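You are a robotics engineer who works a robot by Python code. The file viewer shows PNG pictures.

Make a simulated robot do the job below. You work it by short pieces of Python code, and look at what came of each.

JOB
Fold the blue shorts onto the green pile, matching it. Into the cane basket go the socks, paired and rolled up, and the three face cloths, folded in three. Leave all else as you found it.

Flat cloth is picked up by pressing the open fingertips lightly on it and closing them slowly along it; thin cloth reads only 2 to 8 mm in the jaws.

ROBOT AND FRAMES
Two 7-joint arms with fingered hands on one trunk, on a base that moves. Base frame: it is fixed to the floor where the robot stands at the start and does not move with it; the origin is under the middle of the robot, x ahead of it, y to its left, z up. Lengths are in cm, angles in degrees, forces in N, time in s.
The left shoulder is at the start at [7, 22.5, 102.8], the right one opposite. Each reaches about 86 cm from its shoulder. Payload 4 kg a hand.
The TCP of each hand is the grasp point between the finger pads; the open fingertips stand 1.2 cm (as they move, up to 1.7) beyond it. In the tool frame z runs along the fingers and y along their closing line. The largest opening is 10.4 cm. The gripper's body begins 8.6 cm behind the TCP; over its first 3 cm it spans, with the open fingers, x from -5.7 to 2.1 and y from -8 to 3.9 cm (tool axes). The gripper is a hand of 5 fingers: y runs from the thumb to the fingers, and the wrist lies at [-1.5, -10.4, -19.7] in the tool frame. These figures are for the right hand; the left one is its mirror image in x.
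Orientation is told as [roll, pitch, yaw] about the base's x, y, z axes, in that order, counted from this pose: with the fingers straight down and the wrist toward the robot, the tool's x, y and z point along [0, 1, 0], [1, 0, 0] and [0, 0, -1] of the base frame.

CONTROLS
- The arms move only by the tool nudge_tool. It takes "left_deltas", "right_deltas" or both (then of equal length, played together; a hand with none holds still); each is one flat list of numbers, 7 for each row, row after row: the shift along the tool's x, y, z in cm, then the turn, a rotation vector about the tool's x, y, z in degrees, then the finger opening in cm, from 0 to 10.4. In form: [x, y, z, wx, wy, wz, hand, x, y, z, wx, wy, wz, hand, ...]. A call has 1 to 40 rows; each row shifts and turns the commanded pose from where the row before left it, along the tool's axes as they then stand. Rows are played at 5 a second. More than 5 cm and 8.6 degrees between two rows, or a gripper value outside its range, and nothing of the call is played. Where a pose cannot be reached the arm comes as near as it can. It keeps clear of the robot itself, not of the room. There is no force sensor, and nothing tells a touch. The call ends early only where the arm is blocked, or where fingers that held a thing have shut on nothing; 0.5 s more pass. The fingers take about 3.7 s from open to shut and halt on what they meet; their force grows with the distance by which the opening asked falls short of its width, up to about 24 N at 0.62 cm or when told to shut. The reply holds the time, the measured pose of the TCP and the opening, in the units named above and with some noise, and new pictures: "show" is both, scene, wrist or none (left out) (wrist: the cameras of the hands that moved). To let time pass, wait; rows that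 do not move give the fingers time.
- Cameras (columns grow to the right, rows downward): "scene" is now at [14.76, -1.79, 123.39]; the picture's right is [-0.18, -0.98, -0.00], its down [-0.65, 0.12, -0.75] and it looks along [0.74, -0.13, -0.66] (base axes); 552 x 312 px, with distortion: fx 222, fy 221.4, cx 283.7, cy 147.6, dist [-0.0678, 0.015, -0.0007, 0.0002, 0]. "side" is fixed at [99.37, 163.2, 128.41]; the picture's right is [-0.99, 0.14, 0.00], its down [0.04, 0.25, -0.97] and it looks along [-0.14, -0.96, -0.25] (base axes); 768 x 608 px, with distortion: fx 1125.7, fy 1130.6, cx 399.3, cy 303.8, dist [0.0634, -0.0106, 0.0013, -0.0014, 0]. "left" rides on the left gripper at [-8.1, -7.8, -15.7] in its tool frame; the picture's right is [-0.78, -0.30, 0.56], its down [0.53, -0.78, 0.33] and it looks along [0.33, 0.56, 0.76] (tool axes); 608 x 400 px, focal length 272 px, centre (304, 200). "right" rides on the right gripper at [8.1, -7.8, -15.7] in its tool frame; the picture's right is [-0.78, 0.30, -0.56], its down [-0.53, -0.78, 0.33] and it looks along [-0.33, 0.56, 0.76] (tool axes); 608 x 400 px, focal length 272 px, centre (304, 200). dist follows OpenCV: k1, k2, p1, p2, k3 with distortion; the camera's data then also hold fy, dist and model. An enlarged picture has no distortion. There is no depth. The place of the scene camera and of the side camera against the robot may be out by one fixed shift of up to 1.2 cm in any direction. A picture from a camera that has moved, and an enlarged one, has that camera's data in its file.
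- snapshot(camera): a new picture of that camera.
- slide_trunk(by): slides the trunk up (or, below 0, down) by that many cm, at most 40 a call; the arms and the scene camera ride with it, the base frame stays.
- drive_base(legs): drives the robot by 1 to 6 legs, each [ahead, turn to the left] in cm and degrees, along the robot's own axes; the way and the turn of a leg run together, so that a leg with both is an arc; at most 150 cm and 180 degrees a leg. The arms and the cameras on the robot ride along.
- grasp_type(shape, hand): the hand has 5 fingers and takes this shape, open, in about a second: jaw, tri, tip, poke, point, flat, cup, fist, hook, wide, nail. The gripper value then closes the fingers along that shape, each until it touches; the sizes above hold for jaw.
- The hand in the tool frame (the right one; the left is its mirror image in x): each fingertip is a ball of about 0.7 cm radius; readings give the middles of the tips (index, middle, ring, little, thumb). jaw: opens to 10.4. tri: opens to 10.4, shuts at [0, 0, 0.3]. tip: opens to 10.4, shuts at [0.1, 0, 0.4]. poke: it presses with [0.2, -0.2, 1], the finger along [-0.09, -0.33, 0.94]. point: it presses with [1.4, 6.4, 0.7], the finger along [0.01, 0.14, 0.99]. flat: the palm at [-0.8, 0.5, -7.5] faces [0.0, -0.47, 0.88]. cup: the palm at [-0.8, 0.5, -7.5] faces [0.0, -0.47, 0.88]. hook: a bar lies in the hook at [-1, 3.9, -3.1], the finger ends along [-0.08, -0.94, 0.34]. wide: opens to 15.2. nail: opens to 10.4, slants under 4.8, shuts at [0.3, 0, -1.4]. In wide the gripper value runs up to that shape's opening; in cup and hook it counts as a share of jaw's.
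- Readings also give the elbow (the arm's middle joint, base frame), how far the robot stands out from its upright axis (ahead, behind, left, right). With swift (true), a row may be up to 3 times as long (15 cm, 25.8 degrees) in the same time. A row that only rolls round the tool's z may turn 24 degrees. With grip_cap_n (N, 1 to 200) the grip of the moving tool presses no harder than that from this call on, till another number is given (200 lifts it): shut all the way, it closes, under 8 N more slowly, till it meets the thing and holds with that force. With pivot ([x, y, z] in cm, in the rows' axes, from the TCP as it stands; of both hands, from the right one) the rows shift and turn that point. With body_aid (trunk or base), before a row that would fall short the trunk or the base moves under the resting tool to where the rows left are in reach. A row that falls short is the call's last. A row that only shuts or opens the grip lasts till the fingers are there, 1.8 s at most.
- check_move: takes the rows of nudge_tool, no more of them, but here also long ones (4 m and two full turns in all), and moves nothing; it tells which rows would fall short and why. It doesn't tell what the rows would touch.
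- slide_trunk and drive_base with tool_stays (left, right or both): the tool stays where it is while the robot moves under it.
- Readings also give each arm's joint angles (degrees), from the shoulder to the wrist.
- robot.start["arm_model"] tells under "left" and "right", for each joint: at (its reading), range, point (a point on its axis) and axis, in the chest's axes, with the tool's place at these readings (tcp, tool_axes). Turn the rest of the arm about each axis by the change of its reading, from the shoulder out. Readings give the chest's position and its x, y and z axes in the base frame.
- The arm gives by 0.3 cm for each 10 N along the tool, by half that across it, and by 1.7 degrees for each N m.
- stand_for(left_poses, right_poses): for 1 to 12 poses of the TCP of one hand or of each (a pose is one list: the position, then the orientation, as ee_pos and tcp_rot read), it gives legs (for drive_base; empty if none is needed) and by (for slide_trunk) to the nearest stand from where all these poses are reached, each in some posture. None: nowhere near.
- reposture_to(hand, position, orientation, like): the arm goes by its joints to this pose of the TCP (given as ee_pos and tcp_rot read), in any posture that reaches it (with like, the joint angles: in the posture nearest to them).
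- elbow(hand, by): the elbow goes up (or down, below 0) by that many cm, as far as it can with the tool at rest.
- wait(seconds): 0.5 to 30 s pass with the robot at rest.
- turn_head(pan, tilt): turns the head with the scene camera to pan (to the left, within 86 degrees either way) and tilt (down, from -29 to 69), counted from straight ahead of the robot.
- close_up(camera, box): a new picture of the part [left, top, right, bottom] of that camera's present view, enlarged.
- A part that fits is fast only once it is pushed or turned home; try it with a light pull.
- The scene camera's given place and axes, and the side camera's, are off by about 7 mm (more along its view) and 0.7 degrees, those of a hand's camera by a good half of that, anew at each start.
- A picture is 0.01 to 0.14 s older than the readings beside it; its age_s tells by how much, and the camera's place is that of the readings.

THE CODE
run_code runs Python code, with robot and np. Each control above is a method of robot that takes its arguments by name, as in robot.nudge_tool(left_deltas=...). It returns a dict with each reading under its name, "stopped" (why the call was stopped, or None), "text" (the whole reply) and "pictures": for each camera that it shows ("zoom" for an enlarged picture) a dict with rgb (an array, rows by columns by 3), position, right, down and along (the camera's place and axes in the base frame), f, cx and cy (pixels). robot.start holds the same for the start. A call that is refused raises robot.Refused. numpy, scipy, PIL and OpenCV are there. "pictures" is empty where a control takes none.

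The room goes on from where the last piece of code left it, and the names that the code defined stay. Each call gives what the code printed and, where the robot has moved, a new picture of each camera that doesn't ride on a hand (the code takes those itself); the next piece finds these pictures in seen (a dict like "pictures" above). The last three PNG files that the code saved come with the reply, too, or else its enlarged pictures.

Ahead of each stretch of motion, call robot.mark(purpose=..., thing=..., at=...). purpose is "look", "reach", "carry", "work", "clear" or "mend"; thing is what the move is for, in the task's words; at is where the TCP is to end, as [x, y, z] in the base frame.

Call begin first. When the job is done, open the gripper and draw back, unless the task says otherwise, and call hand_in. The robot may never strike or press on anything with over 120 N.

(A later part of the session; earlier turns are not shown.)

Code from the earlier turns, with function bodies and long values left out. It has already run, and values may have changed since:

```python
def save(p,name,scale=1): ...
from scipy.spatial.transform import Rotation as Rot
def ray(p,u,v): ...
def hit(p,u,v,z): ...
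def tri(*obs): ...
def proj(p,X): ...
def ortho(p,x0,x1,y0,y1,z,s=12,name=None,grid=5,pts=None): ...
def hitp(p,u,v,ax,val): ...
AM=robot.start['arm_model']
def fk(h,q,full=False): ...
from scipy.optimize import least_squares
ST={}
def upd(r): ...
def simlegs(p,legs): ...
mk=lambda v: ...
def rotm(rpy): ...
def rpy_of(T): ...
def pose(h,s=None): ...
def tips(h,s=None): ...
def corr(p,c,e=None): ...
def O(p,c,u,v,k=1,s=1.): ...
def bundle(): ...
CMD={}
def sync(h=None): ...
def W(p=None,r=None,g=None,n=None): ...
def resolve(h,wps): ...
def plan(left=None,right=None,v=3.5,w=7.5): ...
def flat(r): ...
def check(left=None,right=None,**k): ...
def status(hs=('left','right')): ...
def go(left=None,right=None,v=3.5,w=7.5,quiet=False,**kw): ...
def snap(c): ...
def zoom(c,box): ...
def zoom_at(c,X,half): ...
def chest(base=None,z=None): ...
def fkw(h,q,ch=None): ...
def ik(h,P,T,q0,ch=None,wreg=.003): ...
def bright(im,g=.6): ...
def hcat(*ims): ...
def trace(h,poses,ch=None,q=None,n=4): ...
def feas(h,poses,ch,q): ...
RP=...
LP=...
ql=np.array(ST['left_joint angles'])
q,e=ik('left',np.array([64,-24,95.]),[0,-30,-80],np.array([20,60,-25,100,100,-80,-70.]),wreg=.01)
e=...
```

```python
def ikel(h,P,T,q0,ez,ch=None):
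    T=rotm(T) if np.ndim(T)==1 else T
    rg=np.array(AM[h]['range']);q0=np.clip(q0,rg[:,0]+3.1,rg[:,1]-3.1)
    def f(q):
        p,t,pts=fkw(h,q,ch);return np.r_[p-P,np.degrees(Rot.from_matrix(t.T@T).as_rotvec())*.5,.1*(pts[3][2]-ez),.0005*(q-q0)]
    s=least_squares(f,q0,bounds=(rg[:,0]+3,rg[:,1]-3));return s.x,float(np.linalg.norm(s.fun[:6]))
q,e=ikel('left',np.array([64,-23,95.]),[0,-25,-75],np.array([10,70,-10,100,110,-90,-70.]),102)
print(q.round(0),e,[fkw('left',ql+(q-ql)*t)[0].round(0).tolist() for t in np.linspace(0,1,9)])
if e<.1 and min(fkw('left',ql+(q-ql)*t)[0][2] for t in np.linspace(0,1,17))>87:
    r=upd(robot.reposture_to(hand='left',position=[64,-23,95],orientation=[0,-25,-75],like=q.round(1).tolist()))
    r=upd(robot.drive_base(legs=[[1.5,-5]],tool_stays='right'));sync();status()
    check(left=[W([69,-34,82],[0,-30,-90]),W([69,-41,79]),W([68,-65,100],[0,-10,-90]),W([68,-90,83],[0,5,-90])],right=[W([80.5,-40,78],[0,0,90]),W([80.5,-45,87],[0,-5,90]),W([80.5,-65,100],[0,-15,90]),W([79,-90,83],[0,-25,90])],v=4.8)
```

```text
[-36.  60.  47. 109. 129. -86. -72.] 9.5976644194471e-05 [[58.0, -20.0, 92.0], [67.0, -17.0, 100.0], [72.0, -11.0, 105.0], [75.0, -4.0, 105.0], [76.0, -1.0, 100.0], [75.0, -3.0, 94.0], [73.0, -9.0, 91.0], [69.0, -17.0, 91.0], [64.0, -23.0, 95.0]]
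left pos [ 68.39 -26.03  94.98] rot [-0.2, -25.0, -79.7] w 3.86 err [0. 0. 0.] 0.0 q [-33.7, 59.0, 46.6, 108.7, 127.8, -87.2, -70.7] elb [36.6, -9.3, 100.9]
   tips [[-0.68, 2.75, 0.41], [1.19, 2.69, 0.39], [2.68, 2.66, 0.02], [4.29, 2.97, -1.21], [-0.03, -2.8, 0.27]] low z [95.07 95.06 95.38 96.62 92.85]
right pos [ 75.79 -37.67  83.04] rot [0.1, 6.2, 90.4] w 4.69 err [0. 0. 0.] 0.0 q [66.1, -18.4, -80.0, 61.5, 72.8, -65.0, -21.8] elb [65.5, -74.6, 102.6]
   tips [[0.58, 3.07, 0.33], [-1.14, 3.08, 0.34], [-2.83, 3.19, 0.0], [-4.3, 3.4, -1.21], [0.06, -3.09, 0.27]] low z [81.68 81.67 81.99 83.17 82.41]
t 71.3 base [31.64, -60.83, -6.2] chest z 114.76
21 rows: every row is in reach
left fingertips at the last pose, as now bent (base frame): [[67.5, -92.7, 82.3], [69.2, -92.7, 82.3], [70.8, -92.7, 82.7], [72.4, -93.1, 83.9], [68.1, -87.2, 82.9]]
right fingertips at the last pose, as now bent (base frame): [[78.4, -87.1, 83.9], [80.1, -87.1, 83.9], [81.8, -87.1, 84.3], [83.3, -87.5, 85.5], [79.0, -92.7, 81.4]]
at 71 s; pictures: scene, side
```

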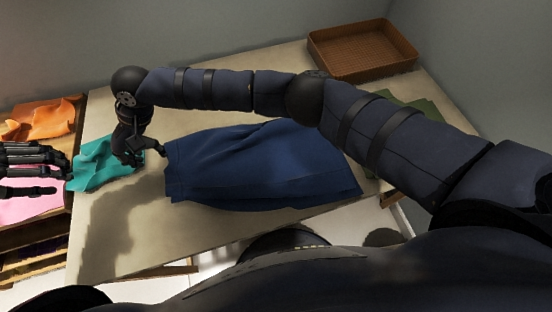

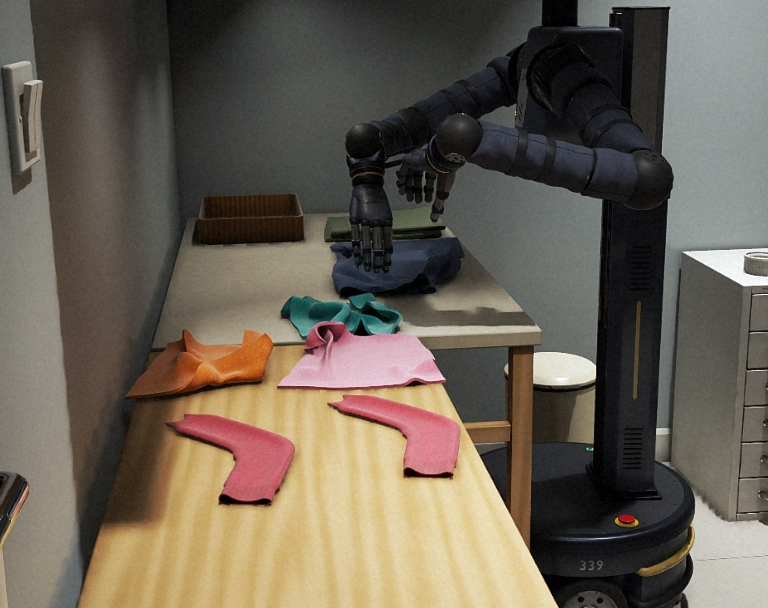

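```python
c=check(right=[W([79.9,-40.3,81],[0,12,90]),W([79.9,-40.3,77.85])])
if 'short' not in c['text']:
    go(right=[W([79.9,-40.2,80.5],[0,12,90],n=3),W([79.9,-40.2,77.85],n=3)])
    save(bright(zoom('side',[320,235,460,320])['rgb']),'a.png',1.2)
    robot.mark(purpose='work',thing='blue shorts',at=[79.5,-43,85])
    go(right=[W([79.9,-41.6,77.8],g=4.4,n=3),W([79.9,-42.0,77.3],g=0,n=10),W(n=2)])
    go(right=[W([79.6,-42.6,81],[0,8,90],n=3),W([78.8,-43.8,85],[0,2,90],n=3)])
    save(bright(zoom('side',[315,210,465,320])['rgb']),'b.png',1.3)
    save(bright(snap('left')['rgb']),'c.png',1.5)
```

```text
3 rows: right hand would fall short: row 2, 3 (row 2: the arm would meet the robot's body; short by 0.9 cm and 1.0 degrees; the last pose is in reach with the trunk moved by -5.0 cm; with body_aid the robot looks for a place from which the rows are in reach)
right fingertips at the last pose, as now bent (base frame): [[79.3, -37.4, 76.8], [81.0, -37.4, 76.8], [82.7, -37.2, 77.2], [84.2, -36.8, 78.3], [79.9, -43.4, 78.2]]
at 71 s; pictures: scene, side
```

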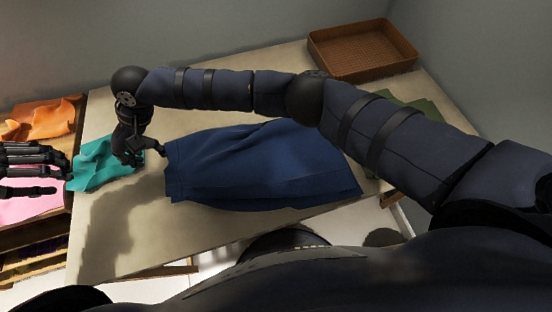

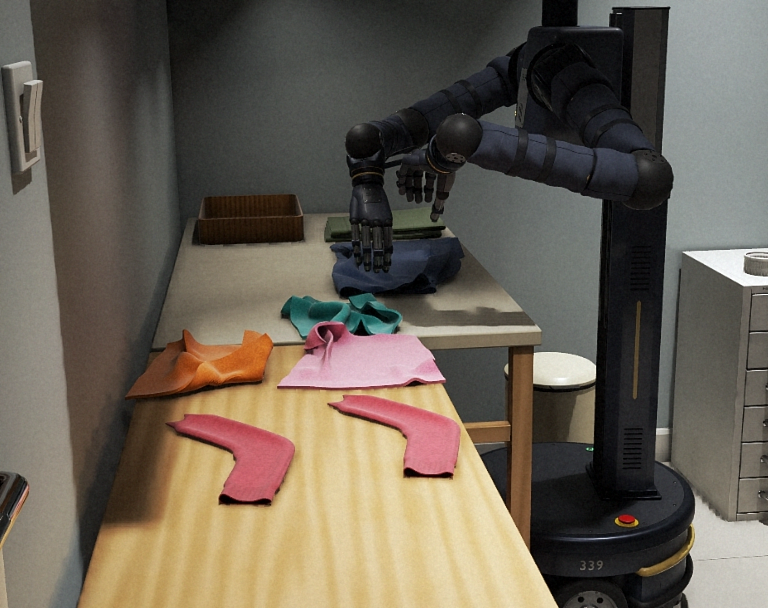

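```python
for pit,yaw in((10,75),(8,80),(6,85),(12,70)):
    print(pit,yaw);check(right=[W([79.9,-40.3,81],[0,pit,yaw]),W([79.9,-40.3,77.7])])
```

```text
10 75
4 rows: every row is in reach
right fingertips at the last pose, as now bent (base frame): [[80.1, -37.3, 76.8], [81.7, -37.8, 76.8], [83.4, -38.0, 77.2], [84.9, -38.0, 78.3], [79.1, -43.4, 78.0]]
8 80
3 rows: every row is in reach
right fingertips at the last pose, as now bent (base frame): [[79.8, -37.3, 76.9], [81.5, -37.6, 76.9], [83.2, -37.7, 77.3], [84.7, -37.6, 78.4], [79.3, -43.4, 77.8]]
6 85
3 rows: every row is in reach
right fingertips at the last pose, as now bent (base frame): [[79.5, -37.3, 77.0], [81.2, -37.4, 77.0], [82.9, -37.4, 77.4], [84.5, -37.2, 78.6], [79.6, -43.5, 77.7]]
12 70
4 rows: every row is in reach
right fingertips at the last pose, as now bent (base frame): [[80.3, -37.4, 76.7], [81.9, -38.0, 76.7], [83.6, -38.4, 77.0], [85.1, -38.5, 78.2], [78.8, -43.3, 78.0]]
at 71 s; pictures: scene, side
```

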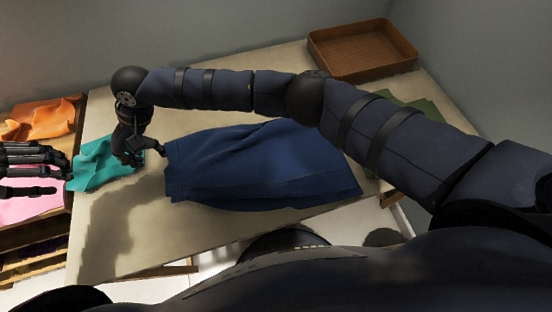

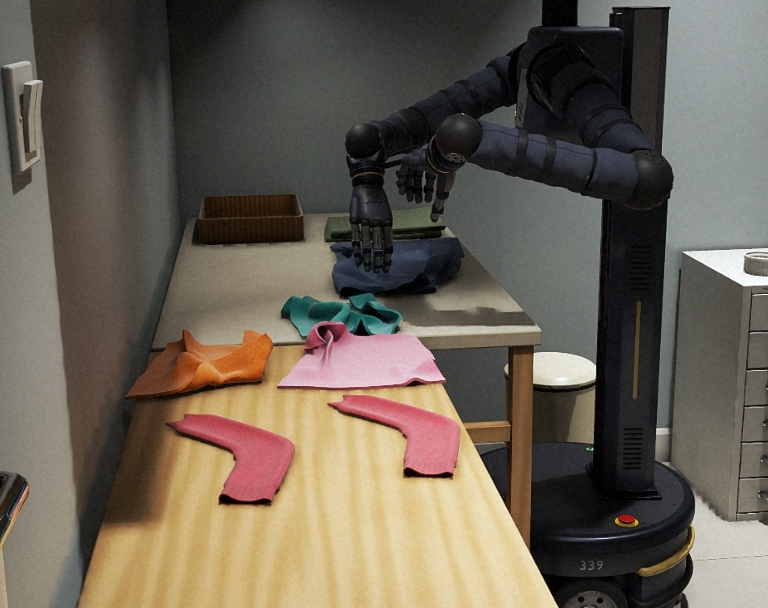

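```python
go(right=[W([79.6,-40.2,80.5],[0,8,80],n=3),W([79.6,-40.3,77.6],n=3)])
save(bright(zoom('side',[320,235,460,320])['rgb']),'a.png',1.2)
robot.mark(purpose='work',thing='blue shorts',at=[78.8,-43.8,85])
go(right=[W([79.6,-41.6,77.55],g=4.4,n=3),W([79.8,-42.2,77.25],g=0,n=10),W(n=2)])
go(right=[W([79.6,-42.7,81],[0,6,82],n=3),W([78.8,-43.8,85],[0,2,85],n=3)])
save(bright(zoom('side',[315,210,465,320])['rgb']),'b.png',1.3)
save(bright(snap('left')['rgb']),'c.png',1.5)
```

```text
right pos [ 79.61 -40.3   77.65] rot [0.1, 7.9, 79.9] w 4.69 err [0.01 0.   0.05] 0.2 q [66.7, -16.7, -88.4, 54.8, 75.0, -55.9, -16.5] elb [65.7, -75.5, 102.7]
   tips [[0.58, 3.07, 0.33], [-1.14, 3.08, 0.34], [-2.83, 3.19, 0.0], [-4.3, 3.4, -1.21], [0.06, -3.09, 0.27]] low z [76.2  76.19 76.51 77.67 77.11]
t 73.0 base [31.64, -60.83, -6.2] chest z 114.86
right pos [ 79.76 -42.1   77.44] rot [0.1, 7.8, 80.0] w 0.69 err [-0.04  0.1   0.19] 0.2 q [66.4, -13.3, -88.2, 58.6, 74.7, -56.0, -16.4] elb [66.0, -77.4, 102.3]
   tips [[0.47, 1.18, 0.37], [-1.09, 0.85, 0.23], [-2.64, 0.71, 0.1], [-4.22, 0.81, -1.24], [0.11, 0.02, -0.16]] low z [76.21 76.39 76.54 77.85 76.9 ]
t 77.4 base [31.64, -60.83, -6.2] chest z 114.86
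right pos [ 78.81 -43.84  85.01] rot [0.2, 2.1, 84.9] w 0.56 err [ 0.01 -0.04  0.01] 0.2 q [73.9, -4.8, -86.7, 73.5, 82.8, -56.0, -16.2] elb [67.9, -82.5, 105.8]
   tips [[0.47, 1.18, 0.37], [-1.09, 0.85, 0.23], [-2.73, 0.63, 0.12], [-4.19, 0.7, -1.14], [0.11, 0.02, -0.16]] low z [83.9  84.05 84.16 85.41 84.47]
t 79.1 base [31.64, -60.83, -6.2] chest z 114.74
at 79 s; pictures: scene, side, a.png, b.png, c.png
```

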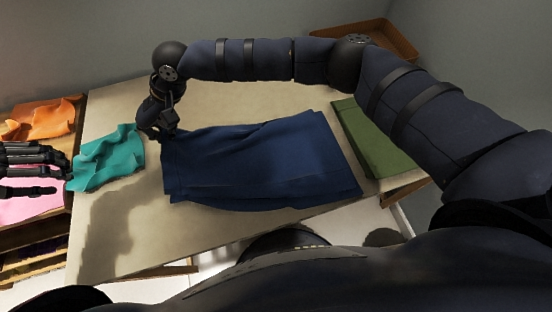

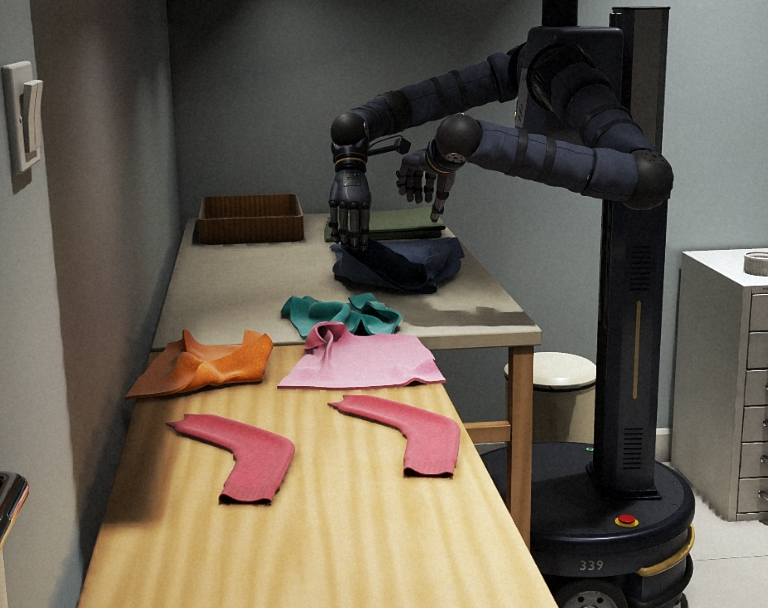

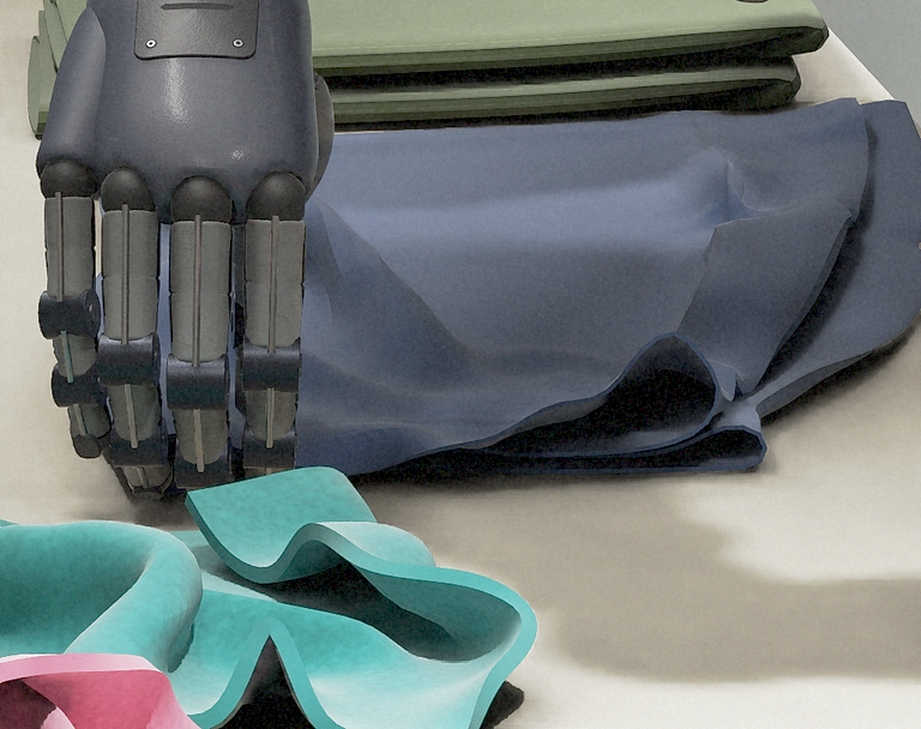

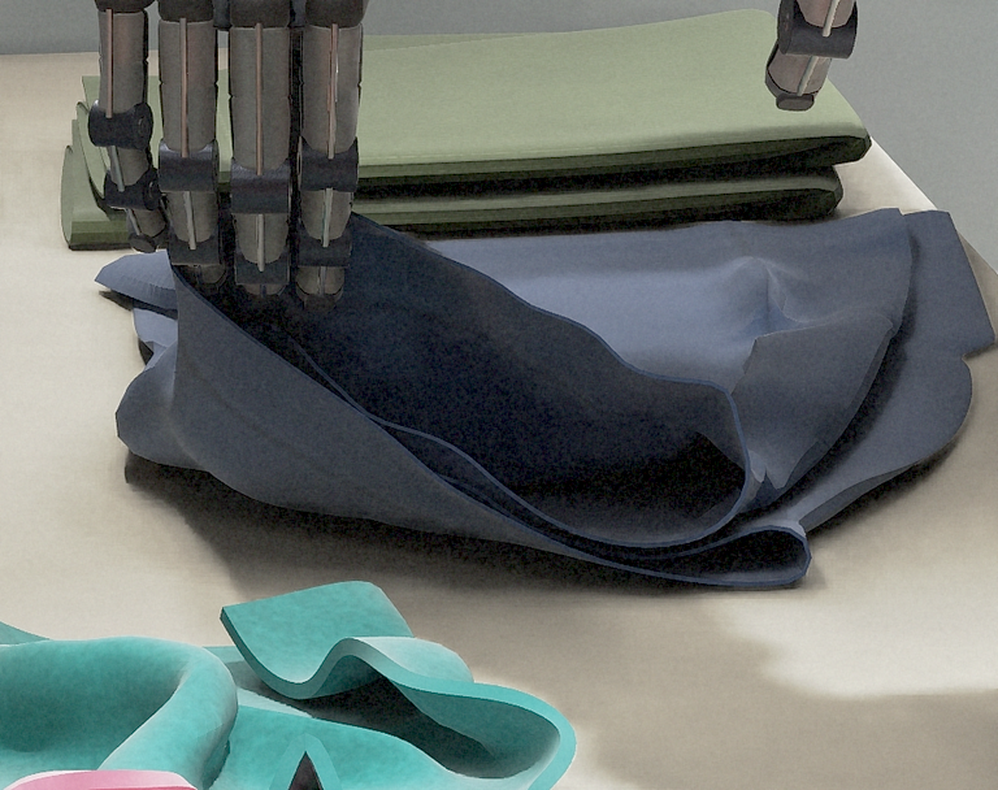

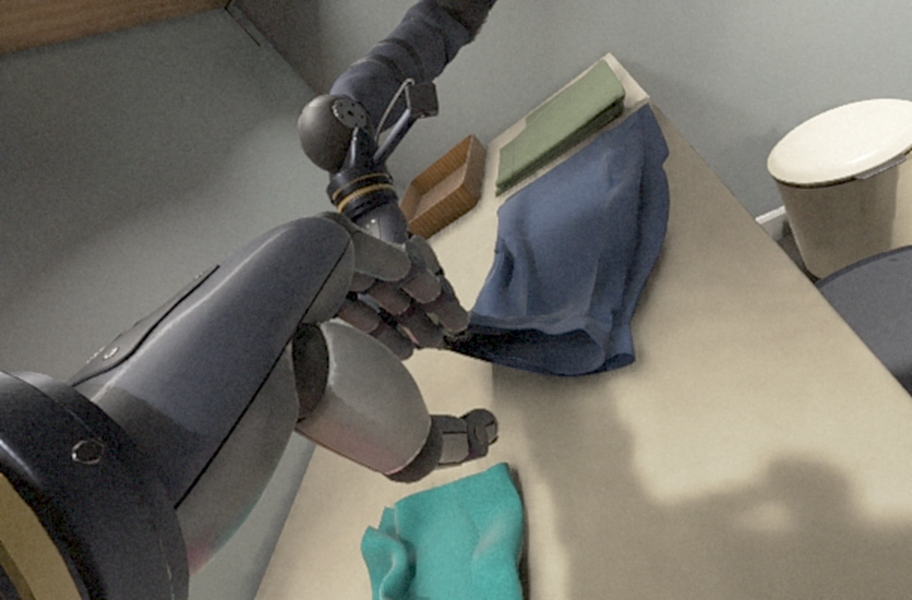

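```python
robot.mark(purpose='reach',thing='blue shorts',at=[68,-41,80])
lw=[W([68,-30,88],[0,-28,-86],6),W([67.5,-34,83],[0,-30,-90],7)]
rw=[W([78.8,-44.6,87.3],[0,0,87]),W([78.8,-45.5,89.5],[0,-2,88])]
go(left=lw,right=rw)
zs_=zoom('side',[315,200,465,320]);save(bright(zs_['rgb']),'a.png',1.3)
Lc=snap('left');save(bright(Lc['rgb']),'b.png',2)
zh=zoom('scene',[120,100,260,220]);save(bright(zh['rgb']),'c.png',2)
```

```text
left pos [ 67.53 -34.05  82.96] rot [0.0, -30.0, -90.0] w 7.03 err [ 0.03 -0.05 -0.04] 0.0 q [-23.9, 55.1, 15.8, 105.9, 123.3, -79.5, -87.7] elb [38.3, -11.2, 97.1]
   tips [[-0.59, 4.18, 0.49], [1.16, 4.2, 0.41], [2.68, 4.24, 0.01], [4.26, 4.41, -1.35], [-0.07, -4.3, 0.35]] low z [83.93 84.   84.37 85.63 79.81]
right pos [ 78.82 -45.56  89.44] rot [0.3, -2.0, 87.9] w 0.56 err [ 0.02 -0.06 -0.06] 0.3 q [77.4, 0.4, -84.4, 79.2, 89.3, -55.8, -19.9] elb [68.3, -85.5, 107.7]
   tips [[0.47, 1.18, 0.37], [-1.09, 0.85, 0.23], [-2.73, 0.63, 0.12], [-4.19, 0.7, -1.14], [0.11, 0.02, -0.16]] low z [88.41 88.53 88.63 89.88 88.9 ]
t 81.0 base [31.64, -60.83, -6.2] chest z 114.65
at 81 s; pictures: scene, side, a.png, b.png, c.png
```

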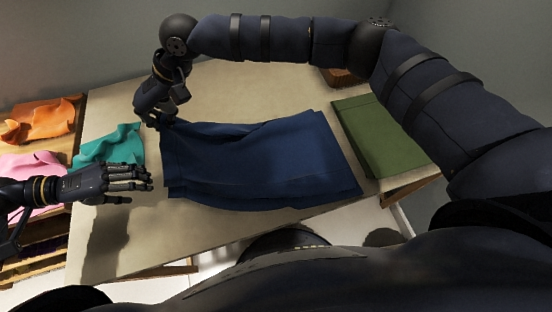

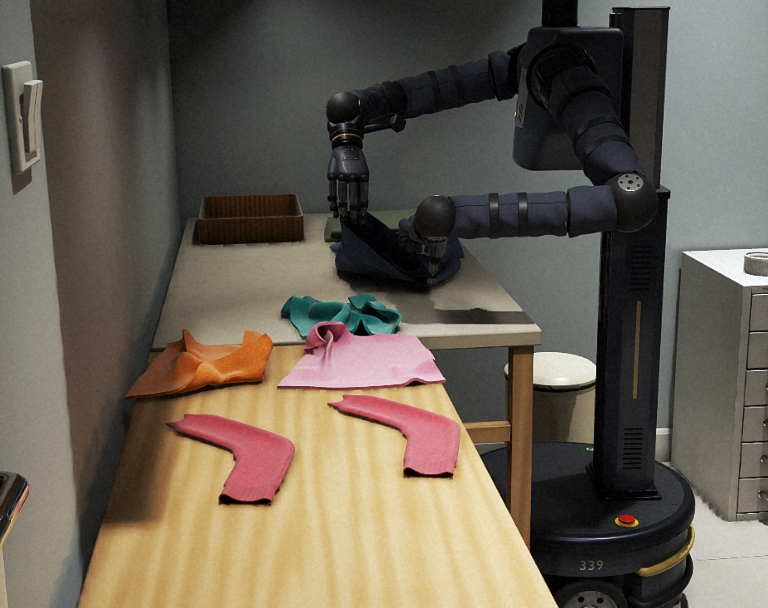

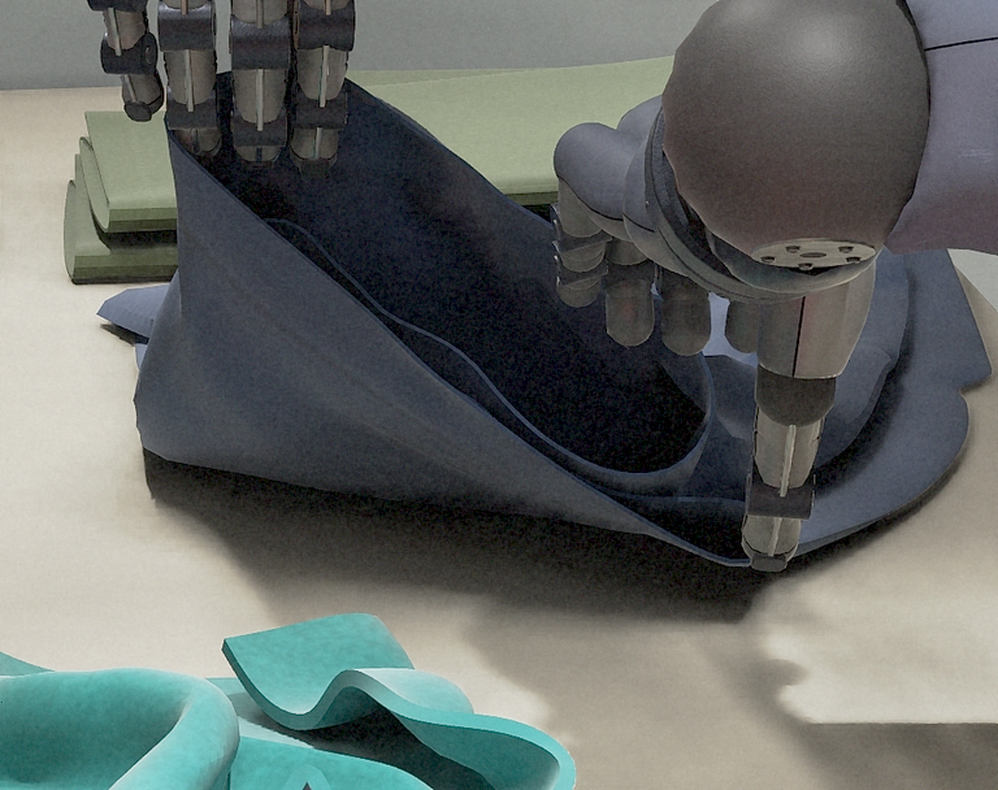

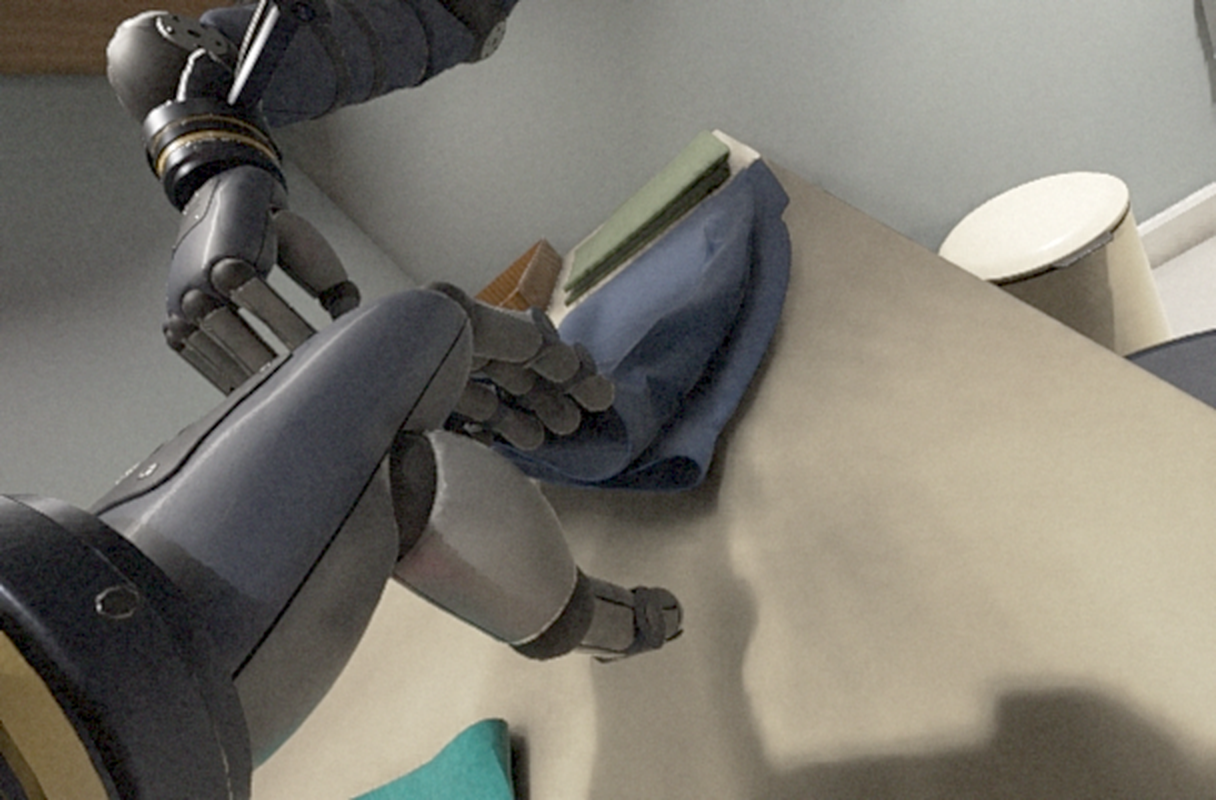

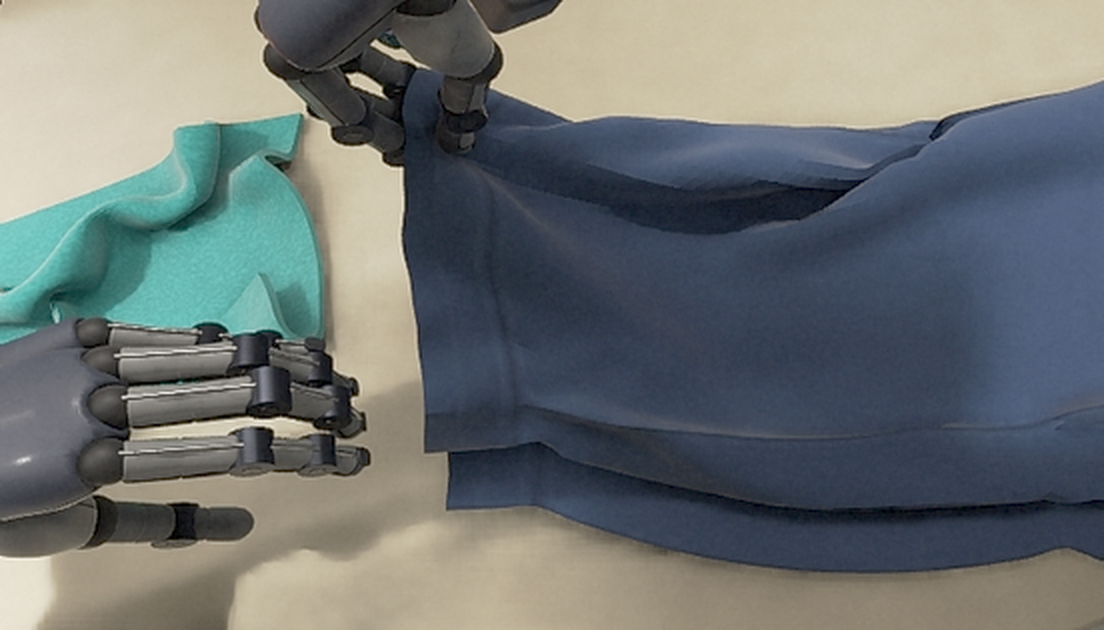

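```python
print(tri((Lc,705/2,475/2),(zh,448/2,508/2)))
print(tri((Lc,628/2,445/2),(zh,425/2,451/2),(zs_,712/1.3,420/1.3)))
for u,v in((640,520),(700,555),(750,565),(620,473),(700,350),(650,290),(560,225),(470,410)):
    print(u,v,hitp(zs_,u/1.3,v/1.3,1,-40.3))
```

```text
(array([ 66.06, -38.89,  78.06]), [0.09, 0.09])
(array([ 67.82, -39.4 ,  81.32]), [0.21, 0.14, 0.17])
640 520 [ 69.7 -40.3  78.4]
700 555 [ 68.  -40.3  77.3]
750 565 [ 66.5 -40.3  77. ]
620 473 [ 70.3 -40.3  79.8]
700 350 [ 67.9 -40.3  83.3]
650 290 [ 69.4 -40.3  85.1]
560 225 [ 71.9 -40.3  87.1]
470 410 [ 74.5 -40.3  81.8]
at 81 s; pictures: none, as the robot has not moved
```

```python
def Rax(ax,a): return Rot.from_euler(ax,a,degrees=True).as_matrix()
def Wt(p,T,g,n=None):   # place the thumb tip's middle at p
    T=rotm(T) if np.ndim(T)==1 else T
    return W(np.array(p)-T@np.array([0,-(g/2+.75),.3]),T,g,n)
def Wf(p,T,g,n=None):   # place the fingers' tip line at p
    T=rotm(T) if np.ndim(T)==1 else T
    return W(np.array(p)-T@np.array([0,g/2+.72,.4]),T,g,n)
Tl=Rax('y',-8)@rotm([0,-40,-90])
lw=[Wt([69.6,-35.5,80],Tl,9,n=3),Wt([69.6,-37.3,77.1],Tl,9,n=3),Wt([69.6,-40.8,77.1],Tl,6.5,n=5)]
c=check(left=lw+[Wt([69.6,-41.6,78.2],Tl,0,n=12)])
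if 'short' not in c['text']:
    go(left=lw)
    save(bright(snap('left')['rgb']),'a.png',2)
```

```text
23 rows: every row is in reach
left fingertips at the last pose, as now bent (base frame): [[68.6, -45.5, 81.2], [70.3, -45.5, 81.5], [71.8, -45.3, 82.1], [73.2, -44.5, 83.3], [69.9, -38.9, 76.0]]
left pos [ 69.26 -43.66  79.92] rot [10.4, -39.7, -96.4] w 4.39 err [0.05 0.01 0.05] 0.3 q [-14.7, 42.4, 2.5, 105.5, 118.7, -73.2, -95.9] elb [39.2, -16.3, 90.7]
   tips [[-0.61, 2.79, 0.3], [1.05, 3.17, 0.27], [2.75, 3.26, -0.01], [4.33, 3.43, -1.21], [-0.15, -2.0, 0.11]] low z [80.69 81.19 81.69 82.93 77.84]
t 83.8 base [31.64, -60.83, -6.2] chest z 114.75
at 84 s; pictures: scene, side, a.png
```

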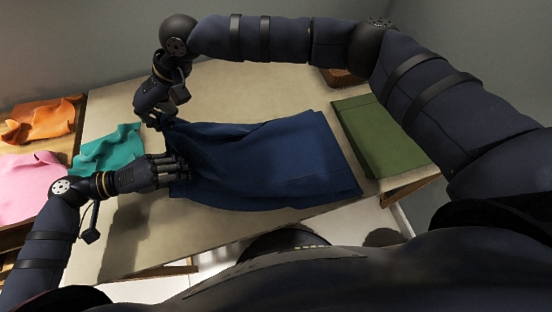

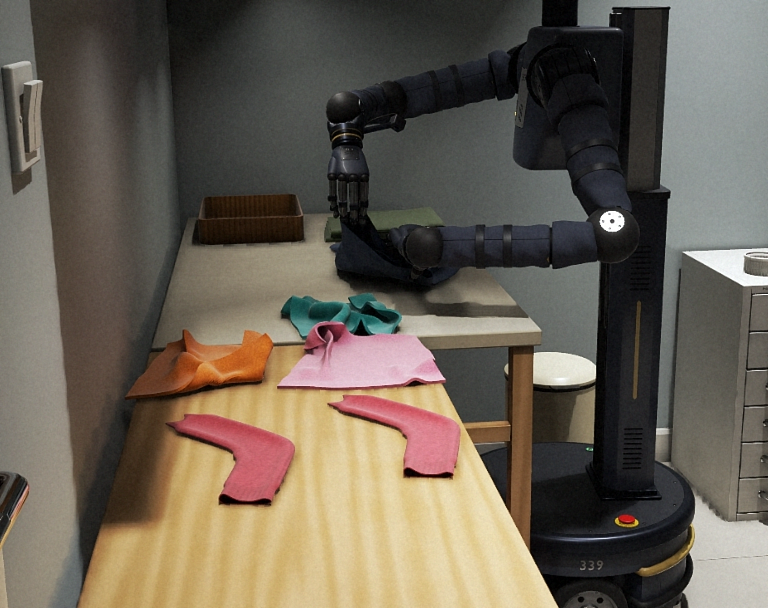

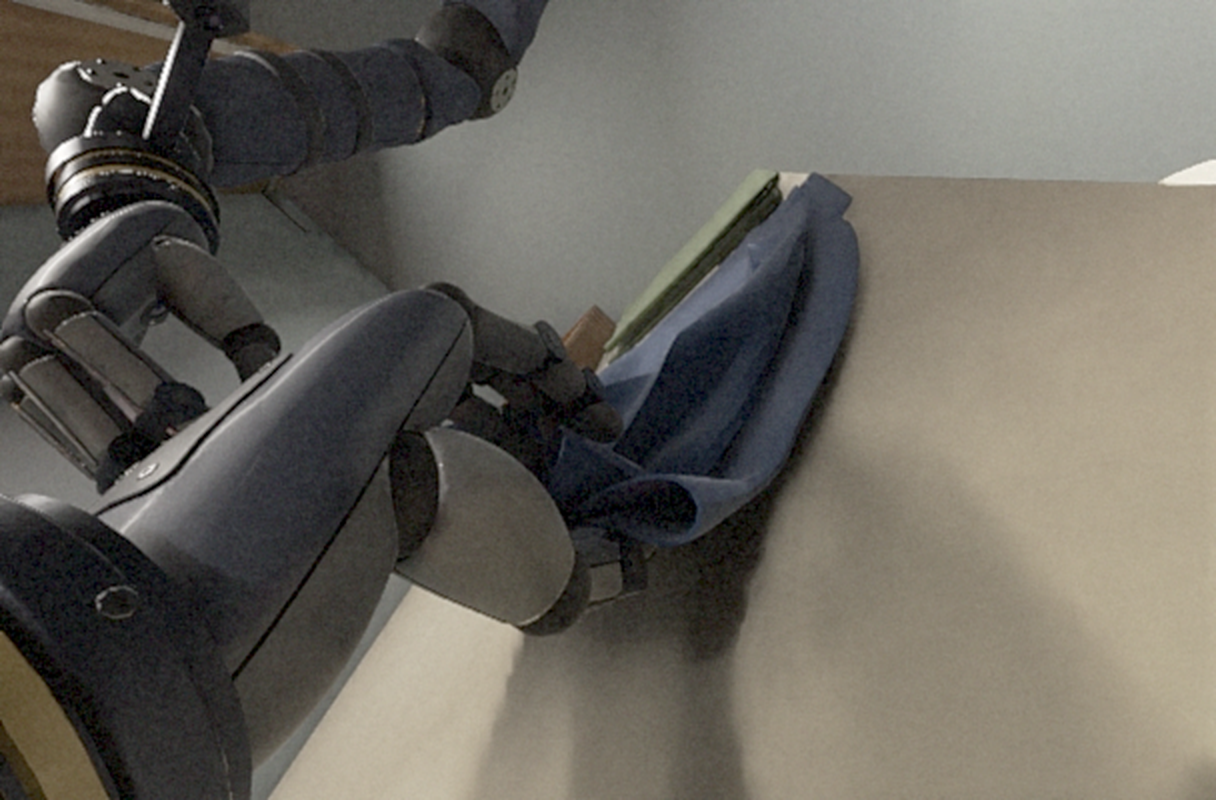

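```python
robot.mark(purpose='work',thing='blue shorts',at=[68.5,-90,82])
CMD['left'][2]=4.4
go(left=[W([69.5,-42.6,79.4],g=0,n=8),W(n=2)])
save(bright(snap('left')['rgb']),'a.png',1.5)
go(left=[W([68.3,-45,86],[4,-30,-92],n=4),W([67.3,-49.5,92.5],[0,-20,-90],n=4)],right=[W([79.3,-46.5,90.5],[0,-4,88],n=4),W([80.3,-49.8,93.5],[0,-8,90],n=4)])
save(bright(zoom('side',[300,150,500,320])['rgb']),'b.png',1.3)
save(bright(snap('left')['rgb']),'c.png',1.5)
```

```text
left pos [ 69.58 -42.68  79.46] rot [10.5, -39.7, -96.5] w 0.99 err [ 0.08 -0.08  0.06] 0.3 q [-14.3, 42.6, 3.0, 103.3, 119.3, -74.7, -97.3] elb [39.4, -16.3, 90.8]
   tips [[-0.73, 1.39, 0.37], [1.1, 1.27, 0.31], [2.82, 0.98, 0.04], [4.22, 0.94, -1.25], [-0.24, -0.26, -0.09]] low z [79.27 79.49 79.75 80.9  78.63]
t 86.7 base [31.64, -60.83, -6.2] chest z 114.75
left pos [ 67.35 -49.53  92.51] rot [0.1, -20.0, -90.1] w 0.79 err [ 0.05 -0.03  0.01] 0.1 q [7.8, 58.0, -9.7, 132.7, 102.0, -66.0, -42.0] elb [48.3, -11.8, 97.4]
   tips [[-0.47, 1.32, 0.43], [1.25, 1.1, 0.24], [2.82, 0.71, 0.04], [4.15, 0.7, -1.3], [-0.13, -0.23, 0.04]] low z [91.86 91.96 92.02 93.28 91.69]
right pos [ 80.31 -49.88  93.46] rot [0.0, -8.3, 90.0] w 0.56 err [ 0.01 -0.08 -0.04] 0.3 q [76.5, 8.9, -77.8, 84.0, 95.4, -57.2, -28.2] elb [67.6, -90.4, 107.5]
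   tips [[0.47, 1.18, 0.37], [-1.09, 0.85, 0.23], [-2.73, 0.63, 0.12], [-4.19, 0.7, -1.14], [0.11, 0.02, -0.16]] low z [92.56 92.66 92.73 93.99 92.92]
t 88.8 base [31.64, -60.83, -6.2] chest z 114.74
at 89 s; pictures: scene, side, a.png, b.png, c.png
```

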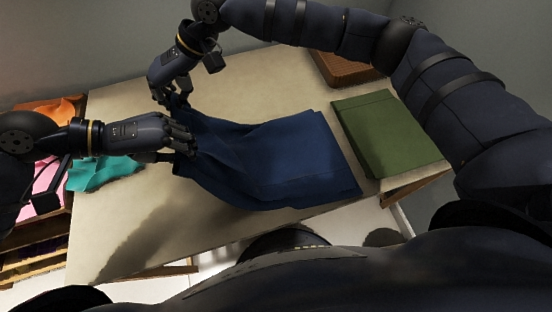

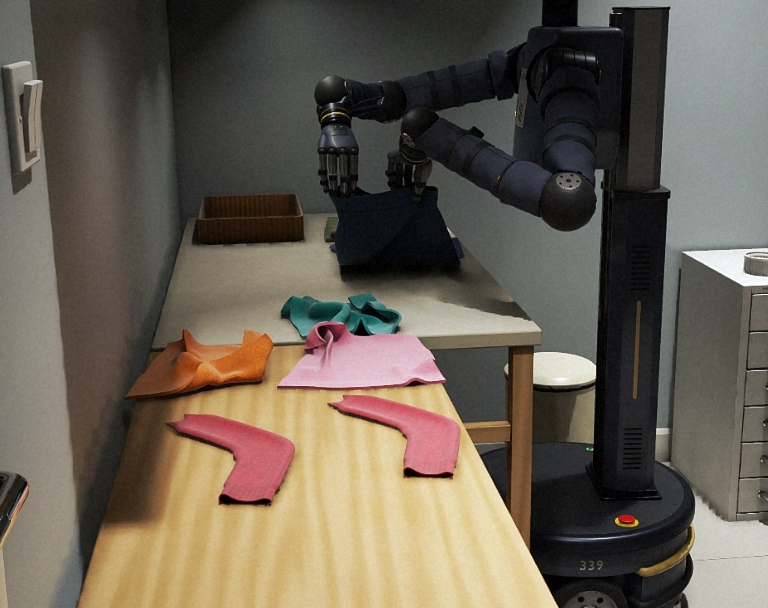

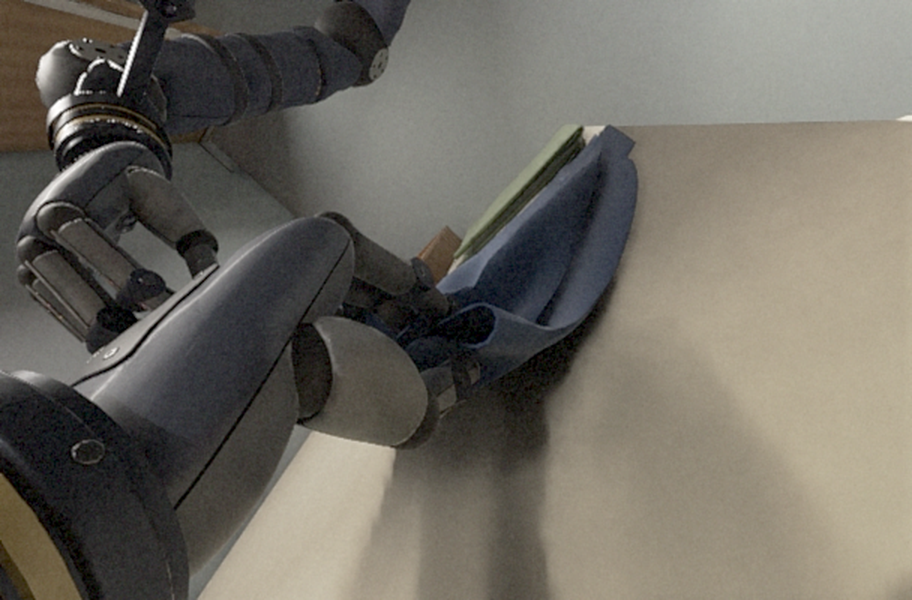

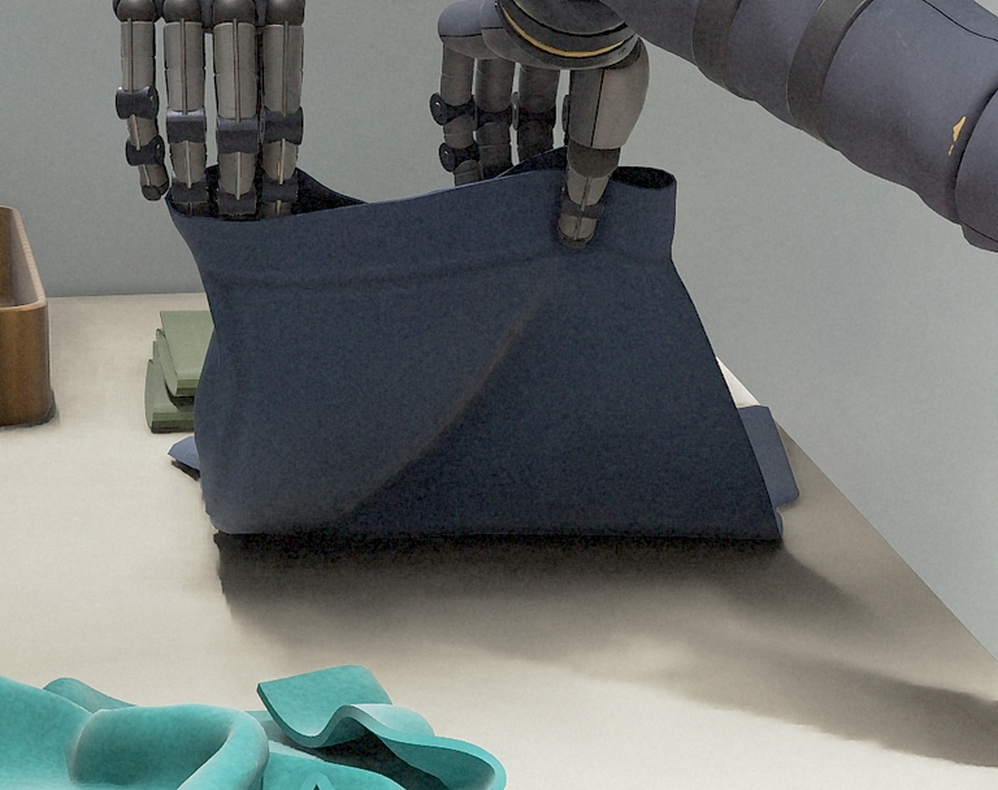

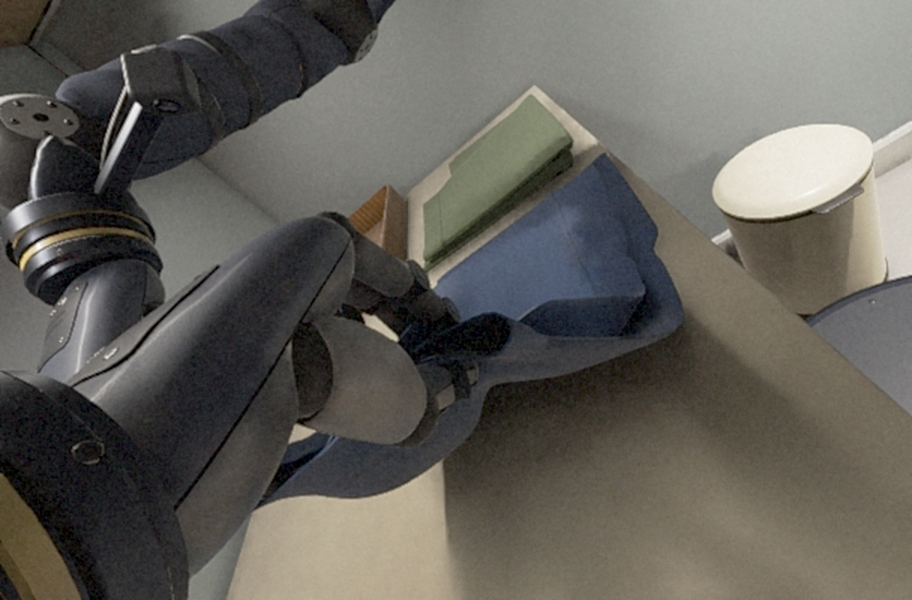

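```python
lw=[W([67.2,-58,97.5],[0,-14,-90],n=4),W([67.2,-68,98.5],[0,-6,-90],n=4),W([67.2,-79,93.5],[0,2,-90],n=4),W([67.2,-85.5,86.5],[0,8,-90],n=4)]
rw=[W([80.3,-58.3,98.5],[0,-12,90],n=4),W([80.3,-68.5,99.5],[0,-16,90],n=4),W([80.2,-79.6,94.2],[0,-20,90],n=4),W([80.1,-86.3,87],[0,-24,90],n=4)]
c=check(left=lw+[W([67.2,-89,82],[0,10,-90])],right=rw+[W([80,-90,82],[0,-25,90])])
if 'short' not in c['text']:
    go(left=lw,right=rw)
    save(bright(zoom('side',[300,170,500,320])['rgb']),'b.png',1.3)
    save(bright(hcat(snap('left')['rgb'],snap('right')['rgb'])),'c.png')
```

```text
18 rows: every row is in reach
left fingertips at the last pose, as now bent (base frame): [[66.9, -90.3, 81.4], [68.5, -90.1, 81.6], [70.1, -89.7, 81.9], [71.5, -90.0, 83.1], [67.2, -88.8, 82.1]]
right fingertips at the last pose, as now bent (base frame): [[79.5, -88.8, 82.1], [81.1, -89.2, 82.1], [82.7, -89.5, 82.1], [84.3, -89.9, 83.3], [79.9, -90.1, 82.0]]
left pos [ 67.29 -85.52  86.55] rot [-0.1, 8.1, -89.7] w 0.79 err [ 0.09 -0.02  0.05] 0.3 q [64.7, -6.0, -77.6, 89.2, 61.0, -74.7, 5.9] elb [69.9, -47.6, 101.2]
   tips [[-0.47, 1.32, 0.43], [1.25, 1.1, 0.24], [2.82, 0.71, 0.04], [4.15, 0.7, -1.3], [-0.13, -0.23, 0.04]] low z [85.24 85.46 85.71 87.03 85.84]
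right pos [ 80.14 -86.38  86.88] rot [0.2, -24.1, 89.9] w 0.33 err [ 0.04 -0.08 -0.12] 0.2 q [52.0, 51.2, -55.7, 79.2, 127.7, -76.3, -83.7] elb [51.3, -110.2, 102.2]
   tips [[0.98, 1.15, 0.4], [-1.15, 0.65, 0.27], [-2.67, 0.45, 0.03], [-4.3, 0.62, -1.21], [0.29, 0.1, -0.07]] low z [86.29 86.2  86.33 87.52 86.29]
t 92.7 base [31.64, -60.83, -6.1] chest z 114.78
at 93 s; pictures: scene, side, b.png, c.png
```

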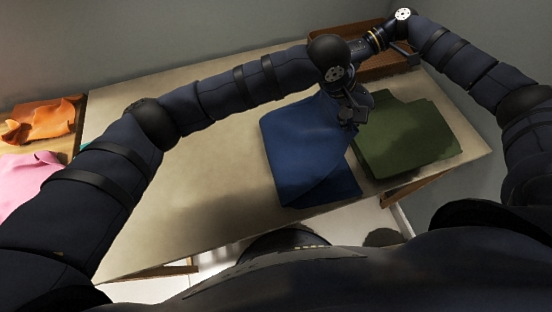

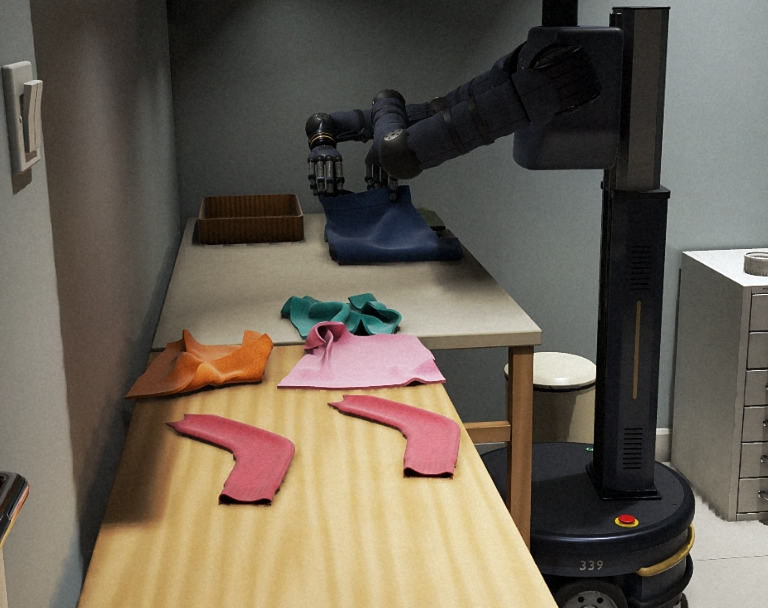

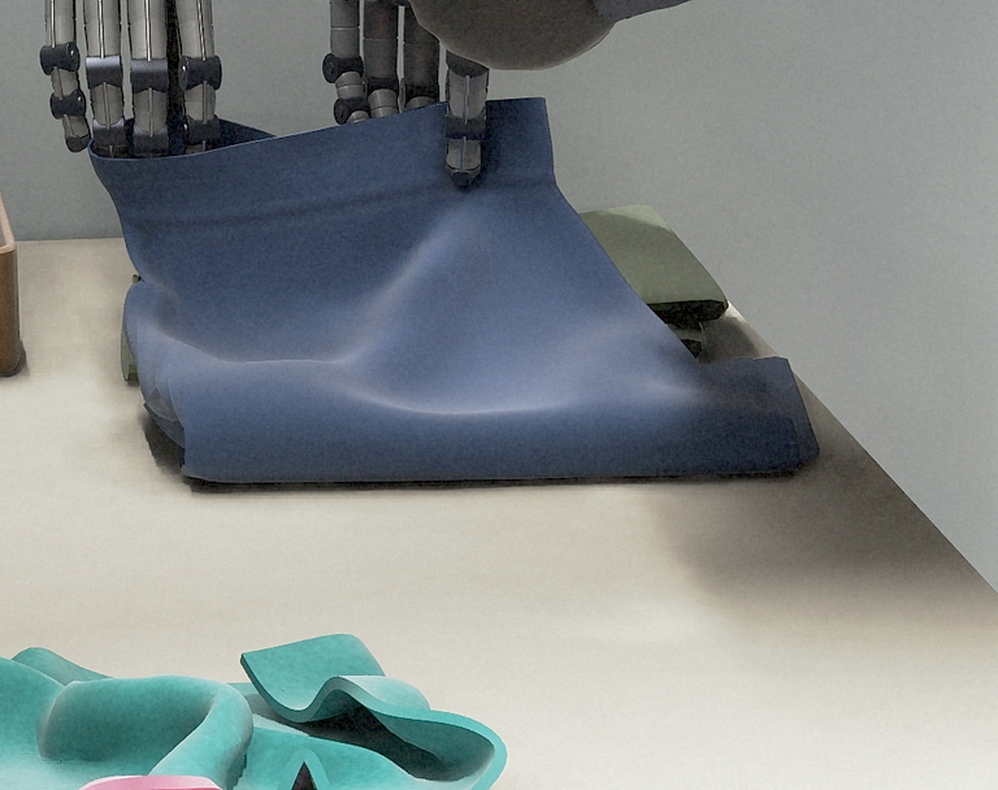

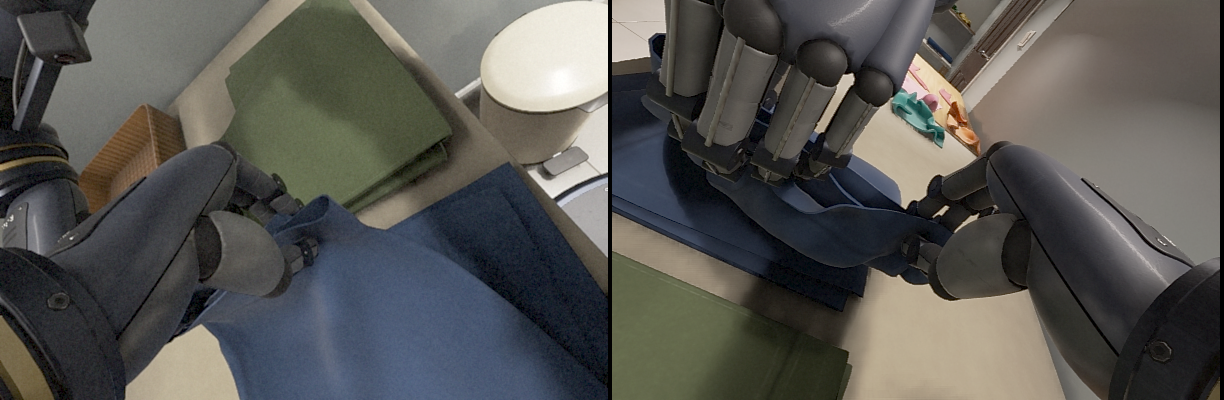

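```python
z=zoom('scene',[240,85,400,220]);a=bright(ortho(z,48,90,-98,-55,77.5,s=16))
b=bright(ortho(snap('left'),48,90,-98,-55,76.5,s=16));save(hcat(a,b),'a.png')
```

```text
at 93 s; pictures: a.png
```

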